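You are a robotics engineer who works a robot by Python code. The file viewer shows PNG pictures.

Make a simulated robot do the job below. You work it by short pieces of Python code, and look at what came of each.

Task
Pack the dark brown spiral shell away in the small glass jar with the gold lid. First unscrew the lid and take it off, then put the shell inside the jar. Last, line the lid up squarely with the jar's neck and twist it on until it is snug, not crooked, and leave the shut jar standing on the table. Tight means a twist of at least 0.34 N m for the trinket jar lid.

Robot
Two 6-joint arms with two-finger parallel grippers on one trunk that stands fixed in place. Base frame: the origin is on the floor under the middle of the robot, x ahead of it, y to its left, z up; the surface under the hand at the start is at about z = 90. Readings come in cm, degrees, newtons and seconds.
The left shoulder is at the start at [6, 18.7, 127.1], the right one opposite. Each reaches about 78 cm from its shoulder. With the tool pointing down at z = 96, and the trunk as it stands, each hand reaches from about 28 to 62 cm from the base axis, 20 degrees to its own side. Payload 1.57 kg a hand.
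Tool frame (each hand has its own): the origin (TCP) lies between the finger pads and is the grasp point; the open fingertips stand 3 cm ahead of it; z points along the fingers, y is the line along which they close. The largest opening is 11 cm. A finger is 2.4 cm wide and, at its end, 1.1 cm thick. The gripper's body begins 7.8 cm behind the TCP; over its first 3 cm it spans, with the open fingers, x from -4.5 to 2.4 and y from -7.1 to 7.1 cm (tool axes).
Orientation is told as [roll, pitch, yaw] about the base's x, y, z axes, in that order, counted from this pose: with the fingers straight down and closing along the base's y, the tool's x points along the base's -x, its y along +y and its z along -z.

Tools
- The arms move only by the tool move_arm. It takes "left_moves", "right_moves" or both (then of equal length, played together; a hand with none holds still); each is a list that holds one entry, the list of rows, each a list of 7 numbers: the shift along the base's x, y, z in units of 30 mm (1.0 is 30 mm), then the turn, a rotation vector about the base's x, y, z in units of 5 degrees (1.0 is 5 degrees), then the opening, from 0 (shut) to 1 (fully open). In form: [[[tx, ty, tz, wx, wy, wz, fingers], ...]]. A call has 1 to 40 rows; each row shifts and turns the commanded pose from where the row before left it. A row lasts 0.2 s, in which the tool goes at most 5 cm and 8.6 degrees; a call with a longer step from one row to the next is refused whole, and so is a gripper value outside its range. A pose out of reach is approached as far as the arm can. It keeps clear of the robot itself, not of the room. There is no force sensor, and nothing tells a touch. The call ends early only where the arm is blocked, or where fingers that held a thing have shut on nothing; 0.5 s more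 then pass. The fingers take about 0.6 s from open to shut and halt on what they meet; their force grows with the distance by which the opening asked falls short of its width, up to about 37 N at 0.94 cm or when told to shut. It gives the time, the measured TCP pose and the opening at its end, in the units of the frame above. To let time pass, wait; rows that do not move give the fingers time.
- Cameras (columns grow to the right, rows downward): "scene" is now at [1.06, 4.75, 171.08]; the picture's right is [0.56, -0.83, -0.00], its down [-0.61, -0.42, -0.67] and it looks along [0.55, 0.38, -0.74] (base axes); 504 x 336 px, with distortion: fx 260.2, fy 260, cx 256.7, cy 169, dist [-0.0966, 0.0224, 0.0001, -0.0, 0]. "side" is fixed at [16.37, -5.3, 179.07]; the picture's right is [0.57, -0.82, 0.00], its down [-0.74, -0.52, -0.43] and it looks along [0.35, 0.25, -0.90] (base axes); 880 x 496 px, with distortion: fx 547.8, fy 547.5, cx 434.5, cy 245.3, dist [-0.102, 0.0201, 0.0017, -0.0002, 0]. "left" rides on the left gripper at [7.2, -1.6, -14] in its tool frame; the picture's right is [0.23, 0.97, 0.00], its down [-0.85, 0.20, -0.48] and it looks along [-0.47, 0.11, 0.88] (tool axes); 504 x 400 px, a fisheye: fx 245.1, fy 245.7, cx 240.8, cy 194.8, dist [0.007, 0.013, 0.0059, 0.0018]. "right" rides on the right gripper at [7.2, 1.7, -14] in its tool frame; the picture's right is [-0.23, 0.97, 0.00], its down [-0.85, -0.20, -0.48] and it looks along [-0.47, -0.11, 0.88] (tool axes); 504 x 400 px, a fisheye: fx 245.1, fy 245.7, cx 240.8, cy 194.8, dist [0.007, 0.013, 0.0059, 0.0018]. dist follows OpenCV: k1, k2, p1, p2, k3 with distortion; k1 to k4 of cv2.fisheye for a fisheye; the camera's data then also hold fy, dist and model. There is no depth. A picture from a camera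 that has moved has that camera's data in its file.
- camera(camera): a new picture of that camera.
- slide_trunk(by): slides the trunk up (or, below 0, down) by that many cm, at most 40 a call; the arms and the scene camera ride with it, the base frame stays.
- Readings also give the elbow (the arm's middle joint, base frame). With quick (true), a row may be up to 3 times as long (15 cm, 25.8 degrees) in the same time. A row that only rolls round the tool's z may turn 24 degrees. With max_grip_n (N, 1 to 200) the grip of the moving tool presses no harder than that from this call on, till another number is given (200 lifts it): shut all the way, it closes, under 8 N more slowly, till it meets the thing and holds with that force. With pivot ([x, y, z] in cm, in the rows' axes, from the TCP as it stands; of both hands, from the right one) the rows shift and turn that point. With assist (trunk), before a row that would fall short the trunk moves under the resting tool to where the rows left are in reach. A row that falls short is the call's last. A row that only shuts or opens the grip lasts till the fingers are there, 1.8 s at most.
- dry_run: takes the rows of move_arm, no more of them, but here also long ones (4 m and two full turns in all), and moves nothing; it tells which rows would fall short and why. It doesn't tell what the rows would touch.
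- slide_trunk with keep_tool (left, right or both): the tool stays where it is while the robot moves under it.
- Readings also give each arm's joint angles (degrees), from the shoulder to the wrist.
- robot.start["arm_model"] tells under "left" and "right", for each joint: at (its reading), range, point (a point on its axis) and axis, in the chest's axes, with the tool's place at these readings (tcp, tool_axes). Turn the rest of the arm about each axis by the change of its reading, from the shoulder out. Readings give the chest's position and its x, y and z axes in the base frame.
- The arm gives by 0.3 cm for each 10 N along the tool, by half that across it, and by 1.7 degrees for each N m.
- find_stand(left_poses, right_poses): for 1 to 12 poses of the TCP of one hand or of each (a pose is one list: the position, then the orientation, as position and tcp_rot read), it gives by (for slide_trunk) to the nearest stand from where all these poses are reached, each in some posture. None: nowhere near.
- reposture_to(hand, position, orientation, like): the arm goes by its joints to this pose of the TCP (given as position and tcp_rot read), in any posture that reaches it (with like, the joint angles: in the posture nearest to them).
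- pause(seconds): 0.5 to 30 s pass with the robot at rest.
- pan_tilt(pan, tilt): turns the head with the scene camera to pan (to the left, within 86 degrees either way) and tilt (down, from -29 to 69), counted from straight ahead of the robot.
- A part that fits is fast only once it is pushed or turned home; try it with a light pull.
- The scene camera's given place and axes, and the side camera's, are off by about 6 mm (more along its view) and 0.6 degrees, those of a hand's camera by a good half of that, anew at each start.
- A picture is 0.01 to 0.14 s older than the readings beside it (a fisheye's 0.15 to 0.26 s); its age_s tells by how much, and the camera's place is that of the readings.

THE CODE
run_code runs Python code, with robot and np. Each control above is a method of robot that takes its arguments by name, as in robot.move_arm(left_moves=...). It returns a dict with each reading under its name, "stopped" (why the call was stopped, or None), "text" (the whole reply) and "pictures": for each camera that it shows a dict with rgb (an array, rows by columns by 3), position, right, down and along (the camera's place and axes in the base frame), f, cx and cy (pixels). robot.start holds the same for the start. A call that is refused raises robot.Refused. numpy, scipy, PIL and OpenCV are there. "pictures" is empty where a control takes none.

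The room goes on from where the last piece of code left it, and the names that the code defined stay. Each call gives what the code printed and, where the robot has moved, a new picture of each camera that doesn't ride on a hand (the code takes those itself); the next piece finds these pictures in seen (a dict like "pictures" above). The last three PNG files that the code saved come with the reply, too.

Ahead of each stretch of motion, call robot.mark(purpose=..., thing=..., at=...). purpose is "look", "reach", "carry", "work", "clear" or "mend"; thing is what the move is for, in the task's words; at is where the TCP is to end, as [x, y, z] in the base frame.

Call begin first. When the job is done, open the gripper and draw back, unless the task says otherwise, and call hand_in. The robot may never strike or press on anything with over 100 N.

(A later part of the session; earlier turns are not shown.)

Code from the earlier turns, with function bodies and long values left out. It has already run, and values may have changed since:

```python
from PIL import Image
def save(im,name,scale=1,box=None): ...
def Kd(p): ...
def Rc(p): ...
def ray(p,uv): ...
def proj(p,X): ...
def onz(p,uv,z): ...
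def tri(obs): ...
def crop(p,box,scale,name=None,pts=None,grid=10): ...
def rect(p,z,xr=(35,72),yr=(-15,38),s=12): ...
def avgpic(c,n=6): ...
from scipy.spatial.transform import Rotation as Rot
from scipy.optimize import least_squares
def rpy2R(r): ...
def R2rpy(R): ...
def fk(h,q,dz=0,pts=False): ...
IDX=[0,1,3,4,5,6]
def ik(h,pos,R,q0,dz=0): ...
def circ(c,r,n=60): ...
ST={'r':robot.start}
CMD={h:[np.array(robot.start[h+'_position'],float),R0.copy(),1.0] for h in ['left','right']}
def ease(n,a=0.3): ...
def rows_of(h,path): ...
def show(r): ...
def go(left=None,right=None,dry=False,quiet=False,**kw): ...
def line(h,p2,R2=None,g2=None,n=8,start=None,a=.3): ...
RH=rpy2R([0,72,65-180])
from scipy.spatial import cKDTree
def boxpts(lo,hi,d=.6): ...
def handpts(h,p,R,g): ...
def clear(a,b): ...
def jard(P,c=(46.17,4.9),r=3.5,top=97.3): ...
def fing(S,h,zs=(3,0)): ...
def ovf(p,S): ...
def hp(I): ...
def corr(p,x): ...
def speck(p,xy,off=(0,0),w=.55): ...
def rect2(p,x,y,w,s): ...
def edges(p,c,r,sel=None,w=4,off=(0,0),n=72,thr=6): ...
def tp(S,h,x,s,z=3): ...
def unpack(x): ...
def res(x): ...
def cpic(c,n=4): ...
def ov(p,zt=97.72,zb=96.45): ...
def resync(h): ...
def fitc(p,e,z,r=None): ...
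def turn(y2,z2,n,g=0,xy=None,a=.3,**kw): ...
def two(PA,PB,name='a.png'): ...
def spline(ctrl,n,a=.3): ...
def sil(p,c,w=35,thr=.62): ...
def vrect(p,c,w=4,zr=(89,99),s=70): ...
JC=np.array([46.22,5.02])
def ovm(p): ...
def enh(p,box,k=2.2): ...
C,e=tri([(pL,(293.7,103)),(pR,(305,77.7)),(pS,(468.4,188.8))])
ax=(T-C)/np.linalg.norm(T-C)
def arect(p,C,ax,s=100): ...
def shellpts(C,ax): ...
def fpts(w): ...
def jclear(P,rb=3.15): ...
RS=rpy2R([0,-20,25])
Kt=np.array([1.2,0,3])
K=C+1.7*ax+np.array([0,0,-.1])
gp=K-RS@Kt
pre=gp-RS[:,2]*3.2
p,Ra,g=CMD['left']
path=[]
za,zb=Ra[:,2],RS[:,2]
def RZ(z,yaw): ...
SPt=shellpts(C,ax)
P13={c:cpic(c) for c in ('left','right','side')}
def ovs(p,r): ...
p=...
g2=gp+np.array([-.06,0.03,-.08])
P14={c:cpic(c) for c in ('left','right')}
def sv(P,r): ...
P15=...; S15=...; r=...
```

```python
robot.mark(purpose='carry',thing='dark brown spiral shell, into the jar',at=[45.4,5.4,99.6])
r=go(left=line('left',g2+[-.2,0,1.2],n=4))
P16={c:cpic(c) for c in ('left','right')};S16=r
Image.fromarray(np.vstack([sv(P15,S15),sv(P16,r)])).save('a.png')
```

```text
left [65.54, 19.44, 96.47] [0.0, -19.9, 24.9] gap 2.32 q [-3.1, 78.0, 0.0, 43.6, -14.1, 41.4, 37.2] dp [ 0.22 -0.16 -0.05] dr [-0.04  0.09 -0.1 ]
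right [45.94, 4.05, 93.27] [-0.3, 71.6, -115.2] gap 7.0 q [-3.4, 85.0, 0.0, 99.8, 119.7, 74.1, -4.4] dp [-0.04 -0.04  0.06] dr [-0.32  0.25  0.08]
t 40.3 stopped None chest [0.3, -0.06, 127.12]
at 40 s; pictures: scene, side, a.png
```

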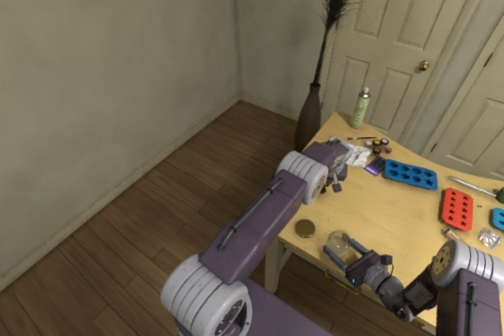

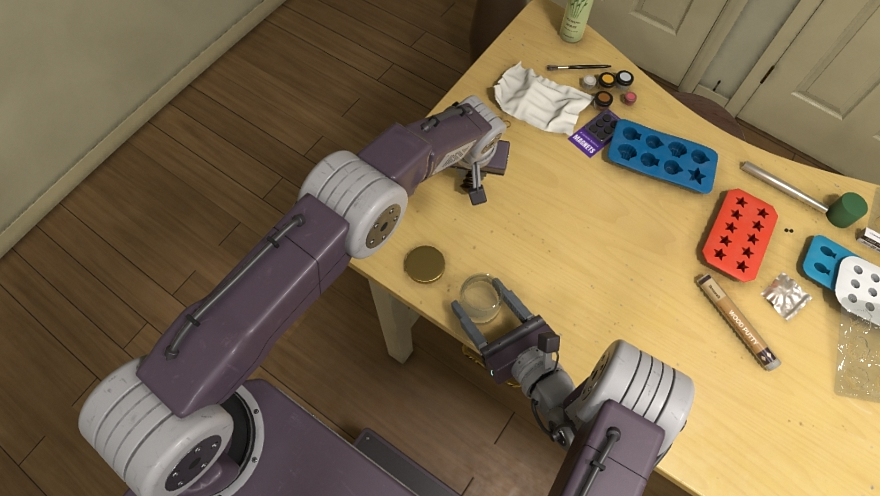

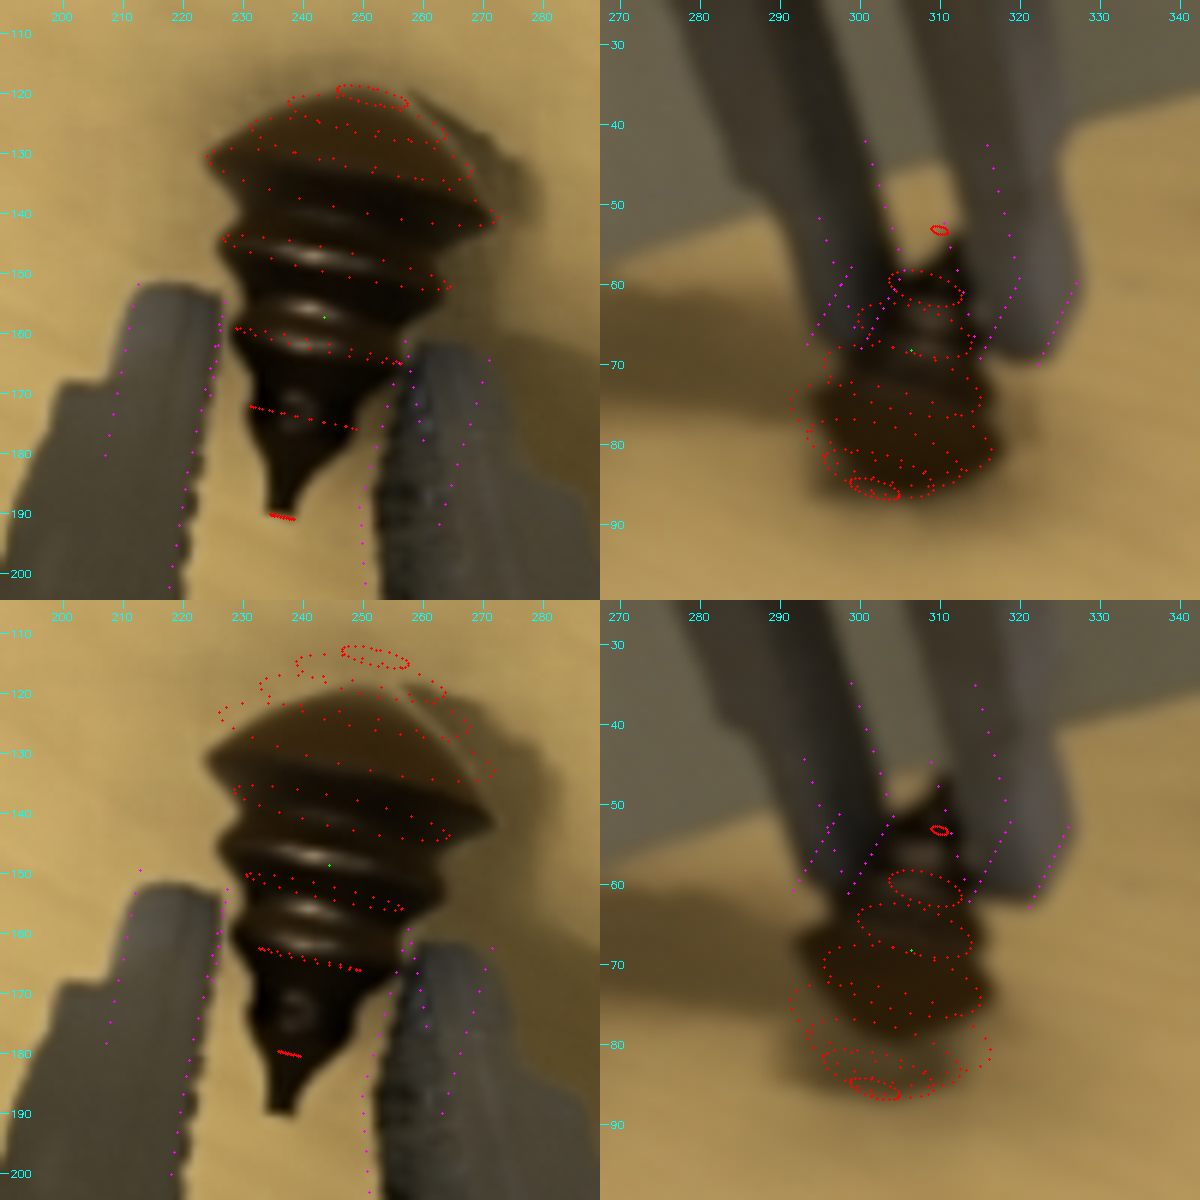

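```python
Rg=rpy2R(S15['left_tcp_rot']); Ct=(C-S15['left_position'])@Rg; axt=ax@Rg; Ct[1]=0; print(Ct,axt)
HD=-22; u=np.array([np.cos(np.radians(HD)),np.sin(np.radians(HD)),0]); RI=rpy2R([0,-40,HD])
Kin=np.array([*JC,96.45])-.15*u; pin=Kin-RI@Kt; pab=pin+np.array([0,0,4.0])+.6*u
p=CMD['left'][0]
P,s=spline([p,p+[-1,-.5,6],[52,11,105.5],pab+[1,1,1.3],pab],18,a=.4)
path=[(x,rpy2R([0,-20-20*k,25+(HD-25)*k]),0) for x,k in zip(P,s)]
hold=(np.array(ST['r']['right_position']),RH,7/11)
cl=[(round(clear((a[0],a[1],.21),hold)[0],1),round(jard(shellpts(Ct,axt)@a[1].T+a[0],JC,3.5,97.5),1)) for a in path+[(pin,RI,0)]]; print(np.array(cl).T)
go(left=path+[(pin,RI,0)],dry=True); print(ik('left',pin,RI,[-20,60,0,100,0,0,0]),pin)
if min(c[0] for c in cl)>2 and min(c[1] for c in cl[:-1])>.2:
    robot.mark(purpose='carry',thing='dark brown spiral shell, into the jar',at=[float(x) for x in pin])
    r=go(left=path)
    P17={c:cpic(c) for c in ('left','right')};S17=r
    def ovh(p,r): return [((255,0,0),proj(p,shellpts(Ct,axt)@rpy2R(r['left_tcp_rot']).T+r['left_position'])),((0,255,0),proj(p,circ((*JC,97.42),3.15,40)))]+ovf(p,r)[:1]
    crop(P17['left'],(170,80,320,230),6,'a.png',pts=ovh(P17['left'],r));crop(P17['right'],(130,10,320,200),5,'b.png',pts=ovh(P17['right'],r))
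```

```text
[2.86933662 0.         3.41553843] [-0.92078303 -0.00176758 -0.39007114]
[[13.8 14.2 15.  15.8 16.7 15.8 14.6 13.  11.6 10.4  9.5  8.9  8.1  7.4
   6.9  6.3  6.   5.8  3.2]
 [17.7 17.5 17.2 16.6 15.4 13.9 12.2 10.3  8.4  6.6  4.8  3.3  2.2  1.7
   1.3  0.8  0.4  0.3  0. ]]
left_moves 19 max step 4.044749683231338 4.0005908312268055
left hand would fall short: row 10, 11, 12, 13, 15, 16, 19 (row 10: the arm can't take that pose from this posture; short by 1.7 cm and 3.0 degrees; another posture of the arm reaches the last pose; with assist the robot looks for a place from which the rows are in reach)
(array([-16.88276163,  48.92596683,   0.        , 134.04208123,
        -4.81507315, -42.96023739,  -0.37032481]), np.float64(1.4016012312684017e-10)) [45.14529239  5.45421006 99.51947846]
left [56.14, 13.58, 104.39] [-0.2, -30.1, 0.7] gap 2.32 q [-7.8, 43.9, 0.0, 105.3, -77.9, 4.2, 85.3] dp [10.44  8.35  0.87] dr [ 1.68  9.82 22.53]
right [45.93, 4.05, 93.27] [-0.4, 71.7, -115.3] gap 7.0 q [-3.4, 85.0, 0.0, 99.7, 119.6, 74.1, -4.3] dp [-0.05 -0.04  0.06] dr [-0.22  0.24  0.08]
t 43.6 stopped None chest [0.24, -0.07, 127.12]
at 44 s; pictures: scene, side, a.png, b.png
```

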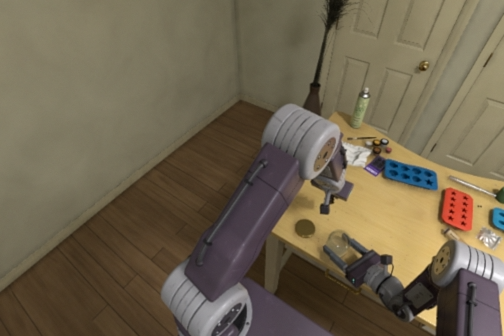

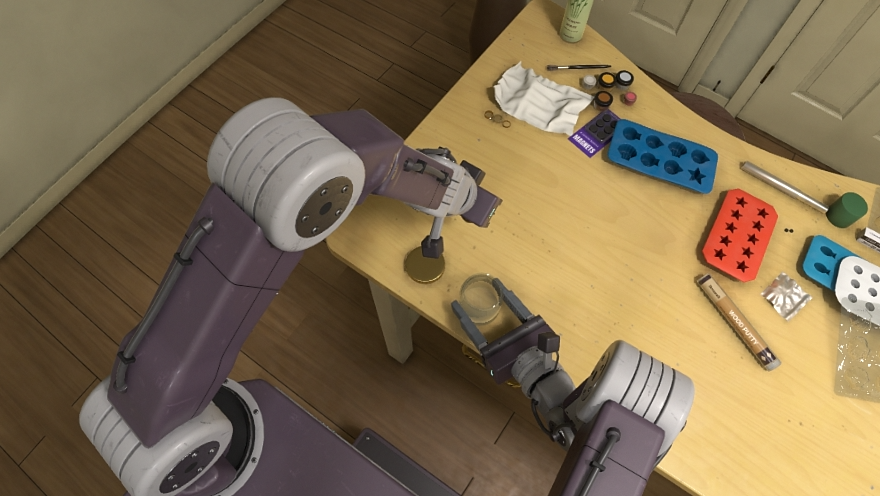

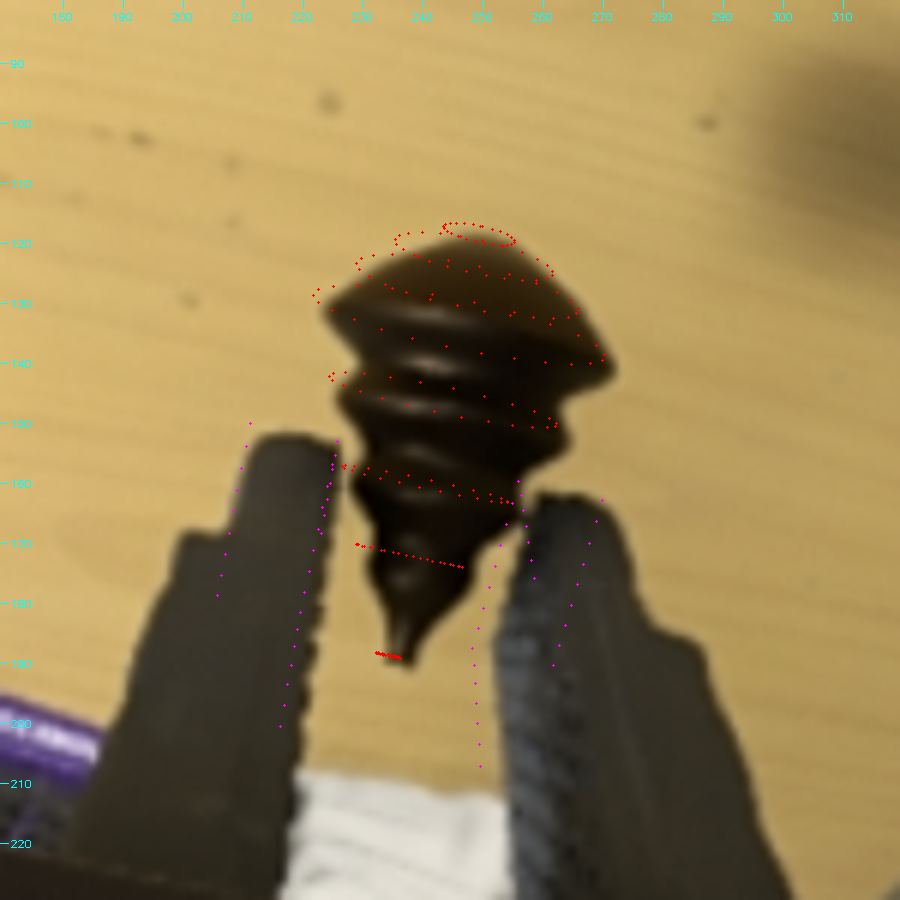

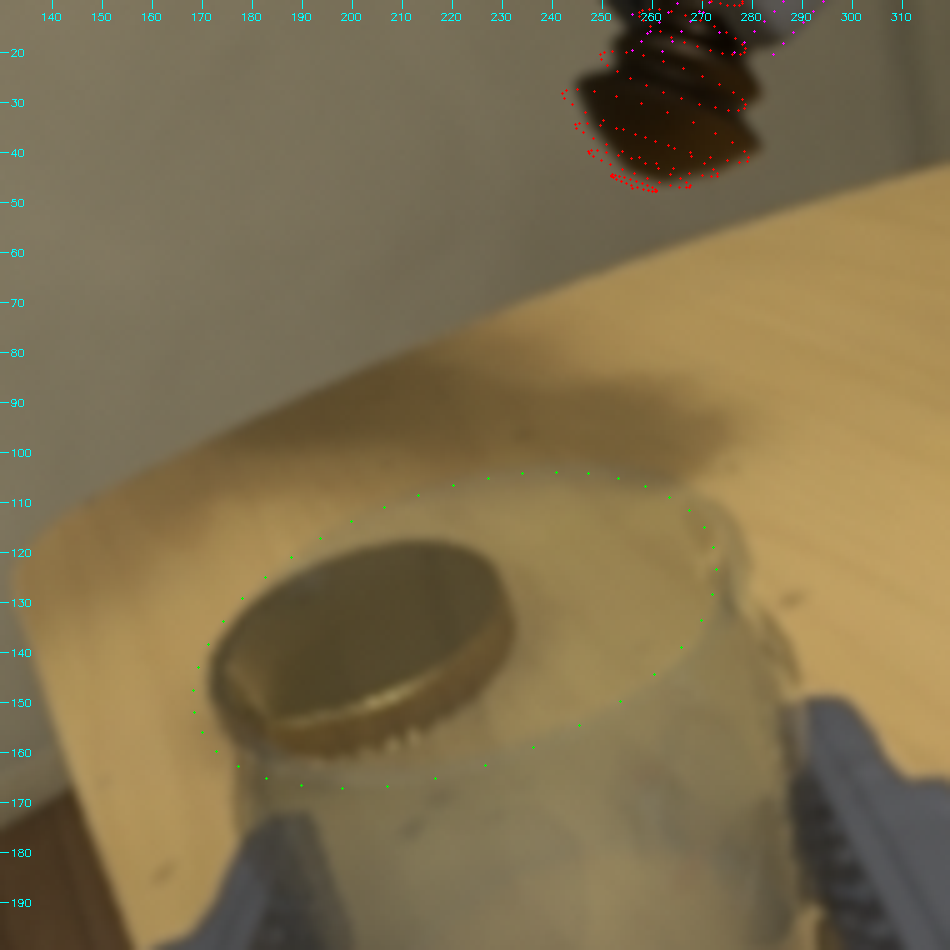

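```python
print(r['text'])
CMD['left']=[np.array(r['left_position'],float),rpy2R(r['left_tcp_rot']),0]
HD=-18.8; u=np.array([np.cos(np.radians(HD)),np.sin(np.radians(HD)),0]); RI=rpy2R([0,-40,HD])
Kin=np.array([*JC,96.45])-.15*u; pin=Kin-RI@Kt; pab=pin+np.array([0,0,4.8])+.6*u
qa=np.array(r['left_joint angles']); qb,e=ik('left',pab,RI,[-20,45,0,130,0,-40,0]); print(qb,e)
d0=CMD['left'][0]-fk('left',qa)[0]; path=[]
for s in ease(12,.3):
    p,R=fk('left',qa+(qb-qa)*s); path.append((p+d0*(1-s),Rot.from_matrix(R).as_matrix(),0))
for a in path: print(np.round(a[0],1),np.round(R2rpy(a[1])),round(clear((a[0],a[1],.21),hold)[0],1),round(jard(shellpts(Ct,axt)@a[1].T+a[0],JC,3.5,97.5),1))
go(left=path+[(pin,RI,0)],dry=True)
```

```text
time: 43.6
left_position: [56.14, 13.58, 104.39]
left_tcp_rot: [-0.2, -30.1, 0.7]
left_finger_gap: 2.32
left_joint angles: [-7.8, 43.9, 0.0, 105.3, -77.9, 4.2, 85.3]
left_elbow: [28.13, 15.53, 145.23]
left hand out of reach, approached as far as the arm can: row 10 (row 10: the arm can't take that pose from this posture; short by 1.7 cm and 3.0 degrees)
right_position: [45.93, 4.05, 93.27]
right_tcp_rot: [-0.4, 71.7, -115.3]
right_finger_gap: 7.0
right_joint angles: [-3.4, 85.0, 0.0, 99.7, 119.6, 74.1, -4.3]
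right_elbow: [34.7, -17.07, 126.25]
left joints allow a turn about the tool's z of: [280.0, -90.0]
trunk travel left (down, up): [-79.9, 19.1]
chest position: [0.24, -0.07, 127.12]
chest axes: [[1.0, 0.0, -0.0019], [0.0, 1.0, -0.0001], [0.0019, 0.0001, 1.0]]
head pan, tilt: [34.4, 47.8]
[-1.89607440e+01  3.81515424e+01  0.00000000e+00  1.35611108e+02
  1.97567394e-01 -3.37656284e+01 -1.50331831e-02] 2.4505158914744444e-11
[ 55.7  13.1 104.2] [ -1. -30.   0.] 10.5 7.2
[ 54.4  11.6 103.6] [ -3. -28.  -1.] 8.8 5.1
[ 52.7   9.6 103.1] [ -6. -27.  -3.] 7.1 2.3
[ 51.    7.6 102.8] [ -8. -27.  -5.] 5.8 0.0
[ 49.6   5.9 102.8] [-11. -28.  -7.] 5.1 0.0
[ 48.5   4.6 102.9] [-12. -29.  -8.] 4.8 0.0
[ 47.7   3.8 103.2] [-12. -31. -10.] 4.7 0.0
[ 47.    3.5 103.4] [-11. -34. -11.] 4.9 0.3
[ 46.5   3.7 103.8] [ -8. -37. -13.] 5.1 0.6
[ 46.1   4.3 104. ] [ -5. -39. -16.] 5.6 0.8
[ 45.8   4.9 104.2] [ -1. -40. -18.] 6.2 1.0
[ 45.7   5.2 104.3] [  0. -40. -19.] 6.4 1.1
left_moves 13 max step 4.837354648983194 4.13089693423866
every row is in reach
at 44 s; pictures: scene, side
```

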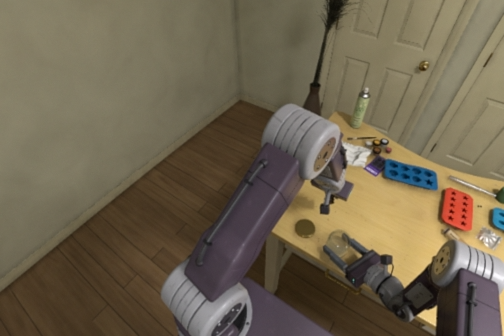

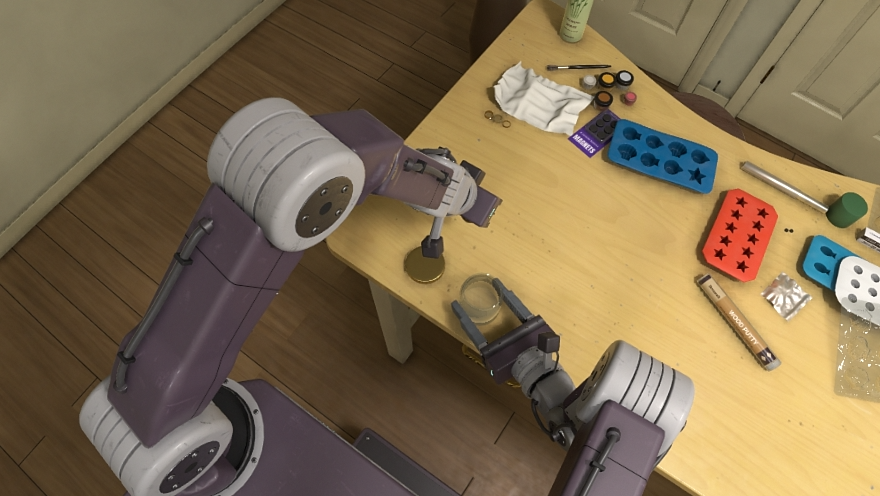

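```python
def wpath(P,S,qa,qb,g=0):
    d0=CMD['left'][0]-fk('left',qa)[0]; out=[]; x=qa[[0,1,3]]
    for i,(p,s) in enumerate(zip(P,S)):
        q=qa+(qb-qa)*s
        def f(x): q[[0,1,3]]=x; return fk('left',q)[0]+d0*(1-s)-p
        x=least_squares(f,x).x; f(x)
        out.append((np.array(p),Rot.from_matrix(fk('left',q)[1]).as_matrix(),g if np.isscalar(g) else g[i]))
    return out
def okdry(path):
    t=robot.dry_run(left_moves=[rows_of('left',path)])['text']; print(t); return t.startswith('every row')
p=CMD['left'][0]
P,s=spline([p,(p+pab)/2+[-1,-1,2.6],pab],13,a=.3)
path=wpath(P,s,qa,qb)
cl=[jard(shellpts(Ct,axt)@a[1].T+a[0],JC,3.5,97.5) for a in path]
for a,c in zip(path,cl): print(np.round(a[0],1),np.round(R2rpy(a[1])),round(c,1))
if okdry(path) and min(cl)>.9:
    robot.mark(purpose='carry',thing='dark brown spiral shell, into the jar',at=[float(x) for x in pin])
    r=go(left=path)
    P17={c:cpic(c) for c in ('left','right')};S17=r
    crop(P17['left'],(170,60,320,210),6,'a.png',pts=ovh(P17['left'],r));crop(P17['right'],(130,10,320,200),5,'b.png',pts=ovh(P17['right'],r))
```

```text
[ 55.9  13.4 104.5] [ -1. -30.   1.] 7.7
[ 55.4  12.9 104.7] [ -3. -30.   1.] 7.0
[ 54.5  12.2 105. ] [ -5. -30.   0.] 6.1
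[ 53.5  11.4 105.3] [ -8. -30.   0.] 5.0
[ 52.5  10.6 105.5] [-10. -31.  -0.] 4.1
[ 51.5   9.7 105.6] [-12. -32.  -1.] 3.3
[ 50.4   8.9 105.7] [-12. -33.  -2.] 2.7
[ 49.4   8.  105.6] [-12. -35.  -4.] 2.4
[ 48.3   7.2 105.4] [-11. -37.  -6.] 2.2
[ 47.3   6.4 105.1] [ -8. -38. -10.] 1.9
[ 46.4   5.8 104.7] [ -4. -39. -14.] 1.5
[ 45.9   5.3 104.4] [ -1. -40. -18.] 1.2
[ 45.7   5.2 104.3] [  0. -40. -19.] 1.1
left hand would fall short: row 3, 4, 5, 6, 7, 8, 9, 10, 11 (row 3: the arm can't take that pose from this posture; short by 0.8 cm and 2.0 degrees; another posture of the arm reaches the last pose; with assist the robot looks for a place from which the rows are in reach)
at 44 s; pictures: scene, side
```

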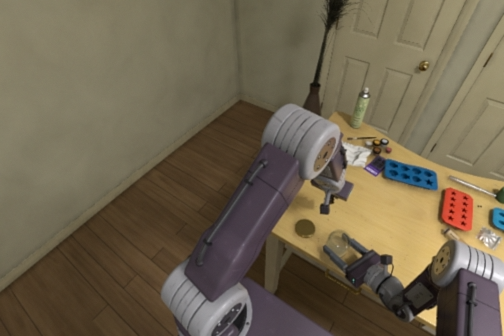

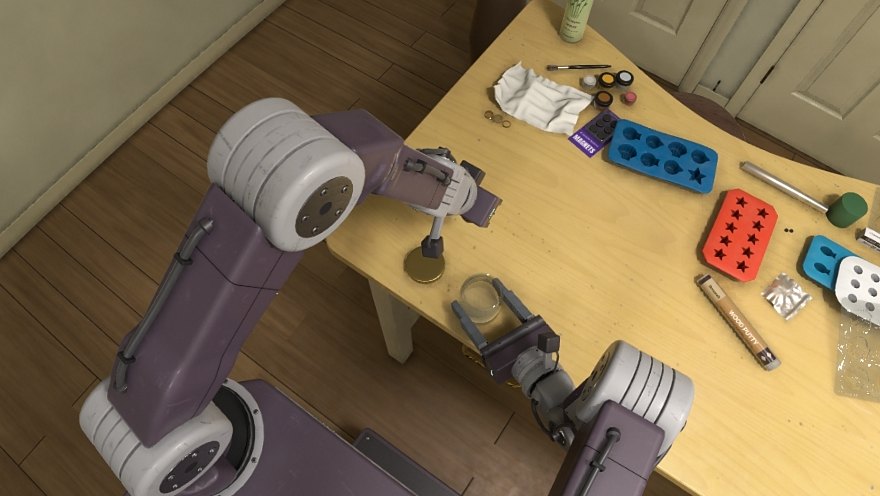

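```python
P,s=spline([p,(p+pab)/2+[-1,-1,2.6],pab],11,a=.2)
s2=np.interp(np.arange(11),[0,1,2,9,10],[.02,.19,.32,.97,1])
path=wpath(P,s2,qa,qb)
cl=[jard(shellpts(Ct,axt)@a[1].T+a[0],JC,3.5,97.5) for a in path]
for a,c in zip(path,cl): print(np.round(a[0],1),np.round(R2rpy(a[1])),round(c,1))
if okdry(path) and min(cl)>.9:
    robot.mark(purpose='carry',thing='dark brown spiral shell, into the jar',at=[float(x) for x in pin])
    r=go(left=path); print([l for l in r['text'].split('\n') if 'reach' in l])
    P17={c:cpic(c) for c in ('left','right')};S17=r
    crop(P17['left'],(170,60,320,210),6,'a.png',pts=ovh(P17['left'],r));crop(P17['right'],(130,10,320,200),5,'b.png',pts=ovh(P17['right'],r))
```

```text
[ 55.8  13.3 104.5] [ -1. -30.   1.] 7.5
[ 54.8  12.5 104.9] [ -6. -30.   1.] 6.4
[ 53.7  11.6 105.2] [-10. -31.   1.] 5.2
[ 52.6  10.7 105.5] [-11. -32.   0.] 4.2
[ 51.5   9.8 105.6] [-12. -33.  -1.] 3.3
[ 50.4   8.9 105.7] [-12. -34.  -2.] 2.7
[ 49.2   7.9 105.6] [-12. -36.  -4.] 2.4
[ 48.1   7.1 105.4] [-10. -37.  -8.] 2.2
[ 47.    6.2 105. ] [ -6. -39. -12.] 1.8
[ 46.1   5.5 104.5] [ -2. -40. -17.] 1.3
[ 45.7   5.2 104.3] [  0. -40. -19.] 1.1
left hand would fall short: row 2, 3, 4, 5, 6 (row 2: the arm can't take that pose from this posture; short by 0.9 cm and 4.0 degrees; another posture of the arm reaches the last pose; with assist the robot looks for a place from which the rows are in reach)
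at 44 s; pictures: scene, side
```

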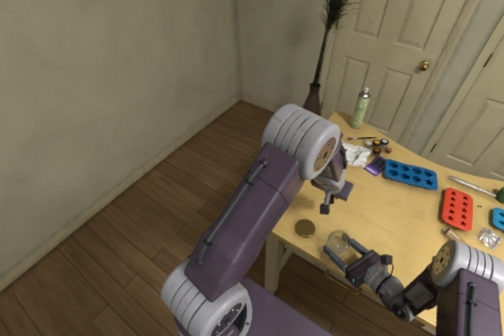

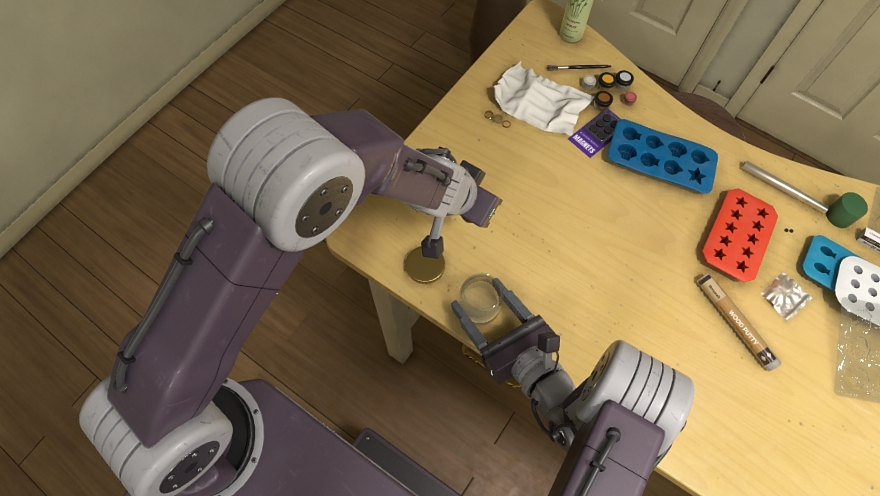

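```python
def jpath(qa,qb,S,g=0,bump=0):
    d0=CMD['left'][0]-fk('left',qa)[0]; dR=Rot.from_matrix(CMD['left'][1]@fk('left',qa)[1].T).as_rotvec(); out=[]
    for s in S:
        q=qa+(qb-qa)*s; q[1]-=bump*np.sin(np.pi*s)
        p,R=fk('left',q); out.append((p+d0*(1-s),(Rot.from_rotvec(dR*(1-s))*Rot.from_matrix(R)).as_matrix(),g))
    return out
print(CMD['left'][0]-fk('left',qa)[0],Rot.from_matrix(CMD['left'][1]@fk('left',qa)[1].T).as_rotvec(degrees=True))
for bump in (0,2.2,3):
    for n in (10,12,14,18):
        path=jpath(qa,qb,ease(n,.3),bump=bump)
        print(bump,n,round(min(jard(shellpts(Ct,axt)@a[1].T+a[0],JC,3.5,97.5) for a in path),1),robot.dry_run(left_moves=[rows_of('left',path)])['text'][:150])
```

```text
[ 0.30845106 -0.13630361 -0.15187978] [-0.01252702  0.07423654 -0.06024078]
0 10 0.0 every row is in reach
0 12 0.0 every row is in reach
0 14 0.0 every row is in reach
0 18 0.0 every row is in reach
2.2 10 1.1 every row is in reach
2.2 12 1.1 every row is in reach
2.2 14 1.1 every row is in reach
2.2 18 1.1 every row is in reach
3 10 1.1 every row is in reach
3 12 1.1 every row is in reach
3 14 1.1 every row is in reach
3 18 1.1 every row is in reach
at 44 s; pictures: scene, side
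```

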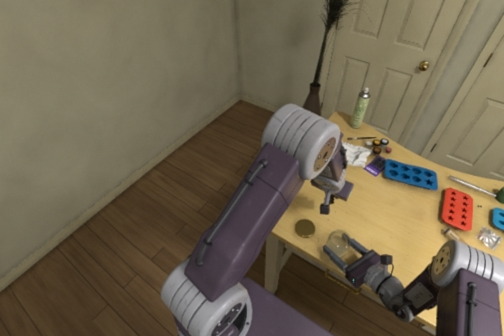

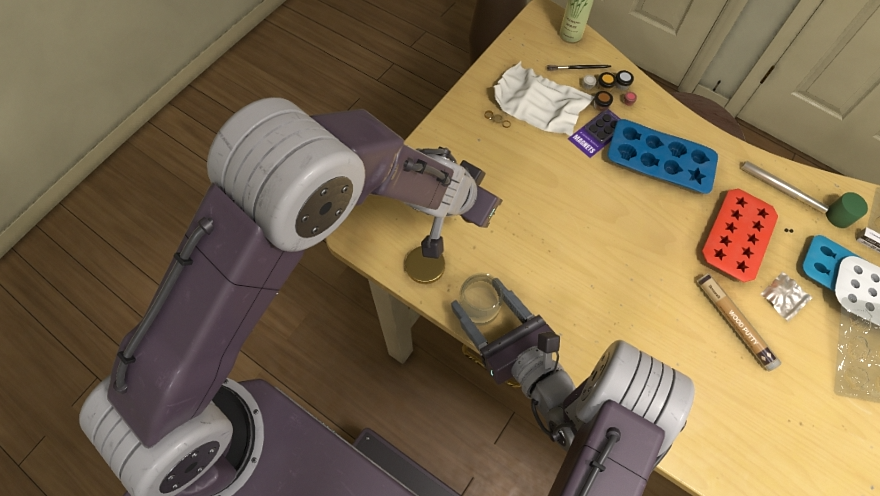

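```python
path=jpath(qa,qb,ease(14,.3),bump=3)
robot.mark(purpose='carry',thing='dark brown spiral shell, into the jar',at=[float(x) for x in pin])
r=go(left=path); print([l for l in r['text'].split('\n') if 'reach' in l])
P17={c:cpic(c) for c in ('left','right')};S17=r
crop(P17['left'],(170,60,320,210),6,'a.png',pts=ovh(P17['left'],r));crop(P17['right'],(130,10,320,200),5,'b.png',pts=ovh(P17['right'],r));
```

```text
left [54.25, 10.77, 104.4] [-3.3, -28.8, -1.9] gap 2.32 q [-9.6, 42.2, 0.0, 108.6, -80.7, 0.3, 87.5] dp [8.56 5.57 0.08] dr [-0.67 11.54 14.98]
right [45.93, 4.04, 93.27] [-0.4, 71.7, -115.3] gap 7.0 q [-3.4, 85.0, 0.0, 99.7, 119.6, 74.1, -4.3] dp [-0.05 -0.05  0.06] dr [-0.22  0.24  0.08]
t 44.7 stopped None chest [0.24, -0.08, 127.12]
["left hand out of reach, approached as far as the arm can: row 3 (row 3: the arm can't take that pose from this posture; short by 0.5 cm and 1.0 degrees)"]
at 45 s; pictures: scene, side, a.png, b.png
```

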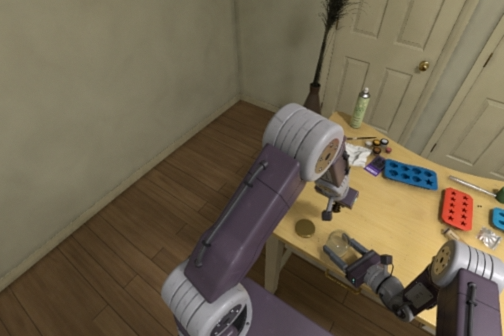

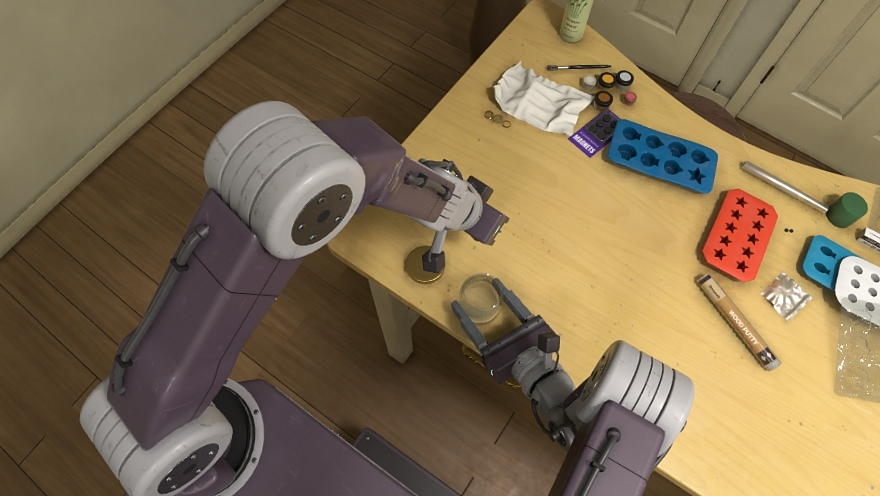

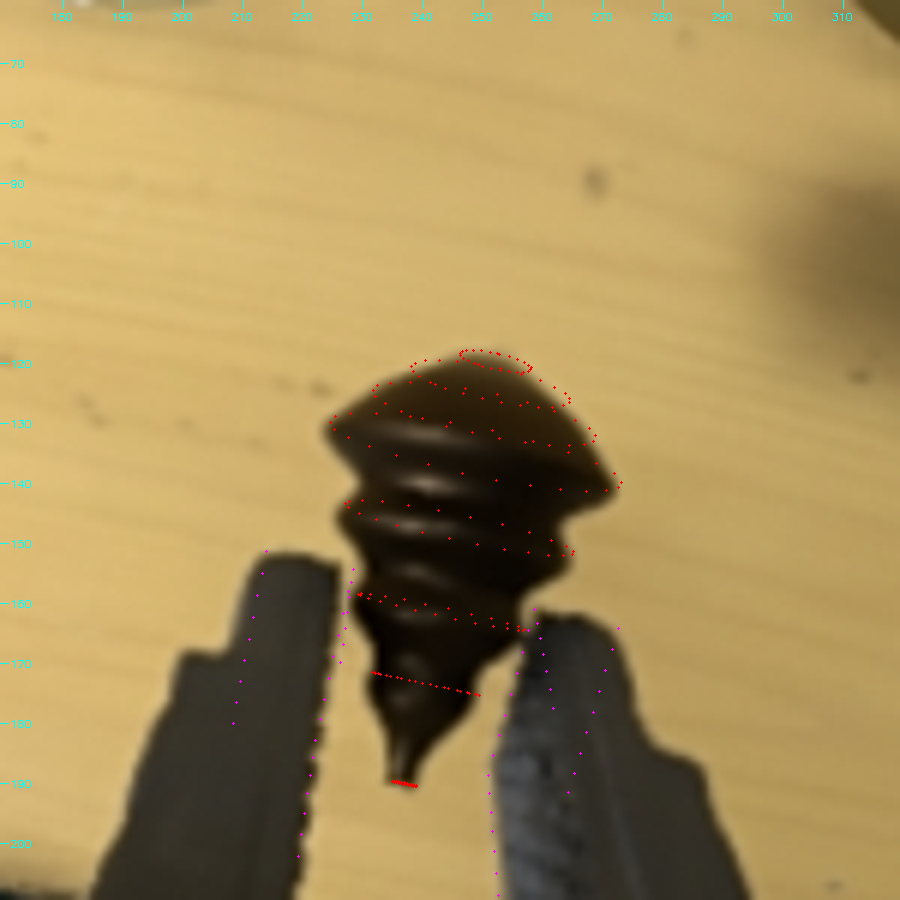

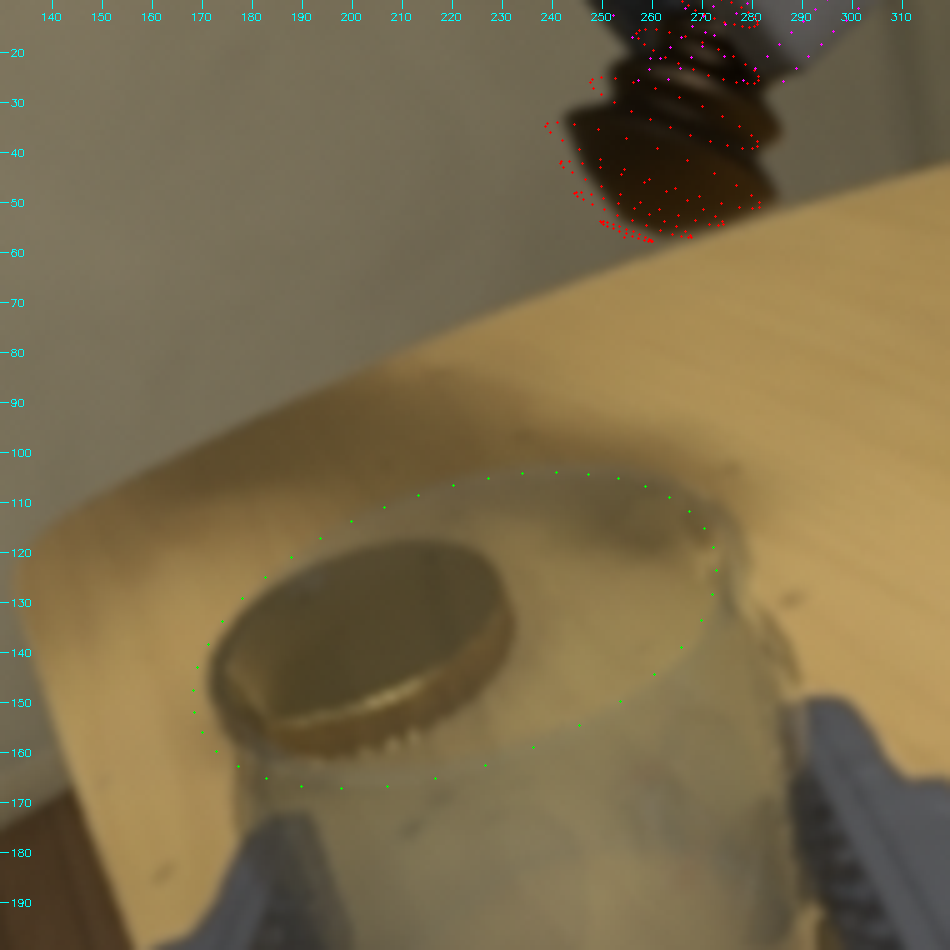

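```python
CMD['left']=[np.array(r['left_position'],float),rpy2R(r['left_tcp_rot']),0]
pab=pin+np.array([0,0,6.6])+.6*u
qa=np.array(r['left_joint angles']); qb,e=ik('left',pab,RI,[-20,45,0,130,0,-40,0]); print(qb,e)
path=jpath(qa,qb,ease(12,.3)); cl=[jard(shellpts(Ct,axt)@a[1].T+a[0],JC,3.5,97.5) for a in path]; print(np.round(cl,1))
if min(cl)>1:
    robot.mark(purpose='carry',thing='dark brown spiral shell, into the jar',at=[float(x) for x in pin])
    r=robot.reposture_to(hand='left',position=[float(x) for x in pab],orientation=[0,-40,HD],like=[float(x) for x in qb])
    CMD['left']=[pab.copy(),RI,0]; ST['r']=r; show(r)
    P17={c:cpic(c) for c in ('left','right')};S17=r
    crop(P17['left'],(170,50,320,200),6,'a.png',pts=ovh(P17['left'],r));crop(P17['right'],(130,0,320,190),5,'b.png',pts=ovh(P17['right'],r));
```

```text
[-1.89604300e+01  3.40923915e+01  0.00000000e+00  1.36162886e+02
  2.16846063e-01 -3.02582789e+01 -3.84704810e-02] 4.9266821045755913e-14
[4.2 2.7 1.1 0.8 0.9 1.2 1.6 1.9 2.3 2.6 2.8 2.9]
at 45 s; pictures: none, as the robot has not moved
```

```python
pab=pin+np.array([0,0,8.2])+.8*u
qb,e=ik('left',pab,RI,[-20,45,0,130,0,-40,0]); print(qb,e)
path=jpath(qa,qb,ease(12,.3)); cl=[jard(shellpts(Ct,axt)@a[1].T+a[0],JC,3.5,97.5) for a in path]; print(np.round(cl,1))
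if min(cl)>1:
    robot.mark(purpose='carry',thing='dark brown spiral shell, into the jar',at=[float(x) for x in pin])
    r=robot.reposture_to(hand='left',position=[float(x) for x in pab],orientation=[0,-40,HD],like=[float(x) for x in qb])
    CMD['left']=[pab.copy(),RI,0]; ST['r']=r; show(r)
    P17={c:cpic(c) for c in ('left','right')};S17=r
    crop(P17['left'],(170,40,330,200),6,'a.png',pts=ovh(P17['left'],r));crop(P17['right'],(130,0,320,190),5,'b.png',pts=ovh(P17['right'],r));
```

```text
[-1.89588151e+01  3.07020563e+01  0.00000000e+00  1.35914113e+02
  2.40794664e-01 -2.66192000e+01 -6.78365492e-02] 1.2048764229566226e-14
[4.3 3.  1.6 1.4 1.7 2.2 2.7 3.2 3.7 4.1 4.4 4.5]
Traceback (most recent call last):
  File "code34", line 7, in <module>
    r=robot.reposture_to(hand='left',position=[float(x) for x in pab],orientation=[0,-40,HD],like=[float(x) for x in qb])
Refused: it found no way there; nothing moved
at 45 s; pictures: scene, side
```

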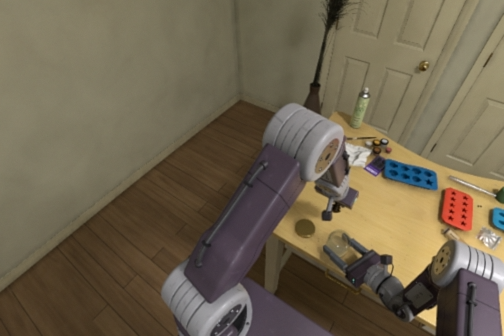

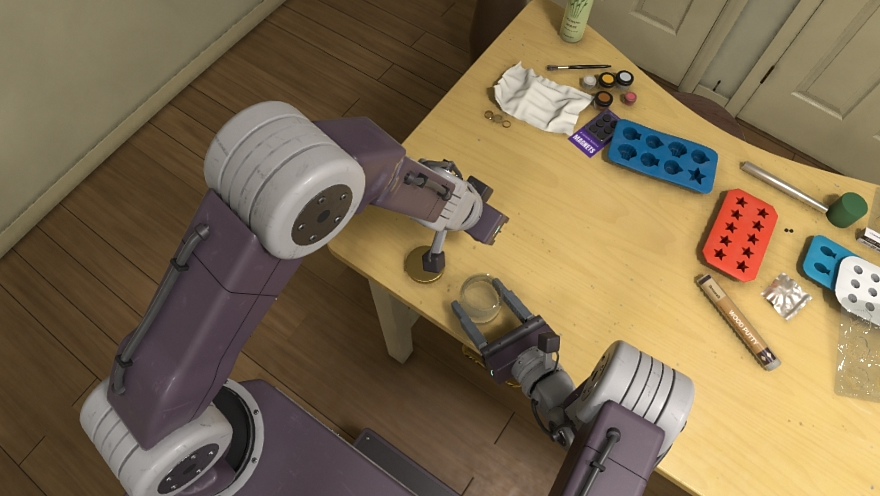

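```python
for tau in (32,36,40):
  for hd in (-5,0,5,10,15):
    uu=np.array([np.cos(np.radians(hd)),np.sin(np.radians(hd)),0]); R=rpy2R([0,-tau,hd]); pp=np.array([*JC,96.45])-.15*uu-R@Kt
    q,e=ik('left',pp,R,[-30,45,0,130,-140,40,150]); q2,e2=ik('left',pp+[0,0,5],R,q)
    print(tau,hd,np.round(q[IDX]),round(e,2),np.round(q2[IDX]),round(e2,2),round(clear((pp,R,.3),hold)[0],1))
```

```text
32 -5 [ -26.   46.  126. -152.   24.  172.] 0.18 [ -25.   36.  128. -143.   18.  162.] 0.0 2.5
32 0 [ -27.   46.  125. -144.   25.  170.] 0.0 [ -27.   36.  127. -130.   19.  155.] 0.0 2.3
32 5 [ -29.   46.  124. -134.   24.  167.] 0.0 [ -29.   37.  126. -118.   20.  149.] 0.0 1.9
32 10 [ -31.   47.  122. -123.   25.  162.] 0.0 [ -31.   37.  124. -106.   21.  144.] 0.0 1.4
32 15 [ -33.   47.  120. -112.   25.  157.] 0.0 [-33.  38. 122. -96.  23. 139.] 0.0 0.8
36 -5 [ -28.   47.  128. -150.   30.  172.] 0.81 [ -26.   36.  132. -150.   25.  170.] 0.0 2.6
36 0 [ -29.   47.  127. -144.   31.  172.] 0.5 [ -29.   37.  131. -139.   26.  166.] 0.0 2.3
36 5 [ -31.   48.  126. -137.   31.  172.] 0.17 [ -31.   37.  129. -128.   26.  161.] 0.0 1.9
36 10 [ -33.   48.  124. -129.   31.  170.] 0.0 [ -33.   38.  127. -117.   27.  156.] 0.0 1.4
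36 15 [ -35.   49.  122. -118.   31.  166.] 0.0 [ -35.   39.  124. -106.   28.  151.] 0.0 0.8
40 -5 [ -30.   48.  129. -148.   36.  172.] 1.48 [ -28.   38.  134. -150.   32.  172.] 0.43 2.7
40 0 [ -32.   48.  128. -141.   36.  172.] 1.19 [ -31.   38.  133. -143.   33.  172.] 0.06 2.3
40 5 [ -34.   49.  127. -134.   36.  172.] 0.84 [ -33.   39.  132. -133.   33.  169.] 0.0 1.8
40 10 [ -35.   50.  125. -128.   36.  172.] 0.45 [ -35.   39.  129. -123.   33.  165.] 0.0 1.3
40 15 [ -37.   50.  124. -122.   37.  172.] 0.02 [ -37.   40.  126. -112.   33.  161.] 0.0 0.8
at 45 s; pictures: none, as the robot has not moved
```

```python
from scipy.optimize import minimize
Pt=np.vstack([shellpts(Ct,axt),fpts(1.25)])-Kt
best=[]
for tau,hd,roll in ((34,3,-3),(36,3,-6),(38,3,-9),(40,3,-11),(36,6,-4),(38,6,-7)):
    R=rpy2R([0,-tau,hd])@Rot.from_euler('z',-roll,degrees=True).as_matrix(); W=Pt@R.T
    for depth in (.5,.8):
        s=minimize(lambda x:-jclear(W+[x[0],x[1],97.45-depth]),[.05,.05],method='Nelder-Mead',options={'initial_simplex':[[0,0],[.2,0],[0,.2]]})
        pp=np.array([*(JC+s.x),97.45-depth])-R@Kt; q,e=ik('left',pp,R,[-30,45,0,130,-140,40,150])
        print(tau,hd,roll,depth,np.round(s.x,2),round(-s.fun,2),'drop',round(W[:,2].min()+97.45-depth-90.4,1),np.round(q[IDX]),round(e,2),round(clear((pp,R,.3),hold)[0],1))
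        best.append((pp,R,q))
```

```text
34 3 -3 0.5 [0.13 0.07] 0.34 drop 4.0 [ -29.   46.  126. -139.   27.  167.] 0.0 2.0
34 3 -3 0.8 [0.01 0.09] 0.21 drop 3.7 [ -29.   46.  126. -140.   28.  168.] 0.0 2.0
36 3 -6 0.5 [0.15 0.13] 0.34 drop 4.0 [ -30.   47.  127. -141.   31.  167.] 0.0 2.0
36 3 -6 0.8 [0.04 0.17] 0.23 drop 3.7 [ -30.   47.  127. -142.   31.  168.] 0.0 2.0
38 3 -9 0.5 [0.18 0.18] 0.34 drop 3.9 [ -31.   47.  128. -143.   34.  167.] 0.0 1.8
38 3 -9 0.8 [0.09 0.24] 0.23 drop 3.6 [ -31.   48.  128. -143.   35.  167.] 0.0 1.8
40 3 -11 0.5 [0.19 0.2 ] 0.34 drop 3.9 [ -32.   48.  129. -144.   38.  167.] 0.0 1.6
40 3 -11 0.8 [0.12 0.28] 0.24 drop 3.6 [ -32.   49.  129. -144.   39.  168.] 0.0 1.7
36 6 -4 0.5 [0.14 0.1 ] 0.35 drop 3.9 [ -31.   47.  126. -136.   30.  167.] 0.0 1.8
36 6 -4 0.8 [0.02 0.12] 0.24 drop 3.6 [ -31.   47.  126. -136.   31.  168.] 0.0 1.8
38 6 -7 0.5 [0.16 0.15] 0.36 drop 3.9 [ -32.   48.  127. -137.   34.  167.] 0.0 1.6
38 6 -7 0.8 [0.06 0.19] 0.25 drop 3.6 [ -32.   48.  127. -138.   34.  168.] 0.0 1.7
at 45 s; pictures: none, as the robot has not moved
```

```python
pin,RI,qin=best[2]; pab=pin+np.array([.5,0,4.8]); qb,e=ik('left',pab,RI,qin); print(pin,qb,e)
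p=CMD['left'][0]; P,s=spline([p,(p+pab)/2+[0,0,1.8],pab],13,a=.25)
def wpath2(P,Q,S,g=0):
    qa=np.array(ST['r']['left_joint angles']); d0=CMD['left'][0]-fk('left',qa)[0]; out=[]; x=qa[[0,1,3]]
    for i,(p,q,s) in enumerate(zip(P,Q,S)):
        q=q.copy()
        def f(x): q[[0,1,3]]=x; return fk('left',q)[0]+d0*(1-s)-p
        x=least_squares(f,x).x; f(x)
        out.append((np.array(p),Rot.from_matrix(fk('left',q)[1]).as_matrix(),g if np.isscalar(g) else g[i]))
    return out
Q=np.array([qa+(qb-qa)*k for k in s]); Q[:,5]=qa[5]+(qb[5]-qa[5])*s**.7
path=wpath2(P,Q,s)
cl=[jard(shellpts(Ct,axt)@a[1].T+a[0],JC,3.5,97.5) for a in path]
for a,c in zip(path,cl): print(np.round(a[0],1),np.round(R2rpy(a[1])),round(c,1),round(clear((a[0],a[1],.21),hold)[0],1))
if okdry(path+[(pin,RI,0)]) and min(cl)>.9:
    robot.mark(purpose='carry',thing='dark brown spiral shell, into the jar',at=[float(x) for x in pin])
    r=go(left=path); print([l for l in r['text'].split('\n') if 'reach' in l])
    P17={c:cpic(c) for c in ('left','right')};S17=r
    crop(P17['left'],(170,60,320,210),6,'a.png',pts=ovh(P17['left'],r));crop(P17['right'],(130,10,320,200),5,'b.png',pts=ovh(P17['right'],r))
```

```text
[ 45.58197199   4.98094126 100.07852935] [ -29.41475036   37.05453686    0.          127.91335562 -130.5045363
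   24.49323806  154.40297664] 1.1527942930932859e-12
[ 54.1  10.6 104.5] [ -2. -29.  -2.] 4.7 9.0
[ 53.6  10.3 104.7] [  0. -29.  -3.] 4.4 8.9
[ 52.9   9.8 105. ] [  2. -29.  -4.] 3.9 8.8
[ 52.1   9.3 105.2] [  4. -30.  -4.] 3.4 8.6
[ 51.4   8.7 105.4] [  5. -30.  -4.] 3.0 7.8
[ 50.6   8.2 105.5] [  6. -31.  -5.] 2.7 7.0
[ 49.8   7.6 105.6] [  6. -32.  -5.] 2.5 6.2
[ 49.    7.1 105.5] [  7. -33.  -5.] 2.3 5.5
[ 48.2   6.5 105.5] [  7. -34.  -5.] 2.2 4.9
[ 47.5   6.  105.3] [  6. -34.  -5.] 2.1 4.5
[ 46.8   5.5 105.1] [  5. -35.  -5.] 1.9 4.3
[ 46.3   5.1 104.9] [  5. -36.  -5.] 1.7 4.3
[ 46.1   5.  104.9] [  4. -36.  -4.] 1.7 4.3
every row is in reach
left [45.99, 5.01, 104.94] [4.0, -35.6, -4.3] gap 2.32 q [-29.3, 36.4, 0.0, 128.7, -131.8, 24.5, 155.5] dp [-0.09  0.03  0.06] dr [-0.26  0.19 -0.1 ]
right [45.92, 3.93, 93.32] [-0.4, 71.7, -115.3] gap 7.0 q [-3.4, 85.0, 0.0, 99.6, 119.6, 74.0, -4.2] dp [-0.06 -0.16  0.11] dr [-0.22  0.24  0.08]
t 48.4 stopped None chest [0.18, -0.03, 127.1]
[]
at 48 s; pictures: scene, side, a.png, b.png
```

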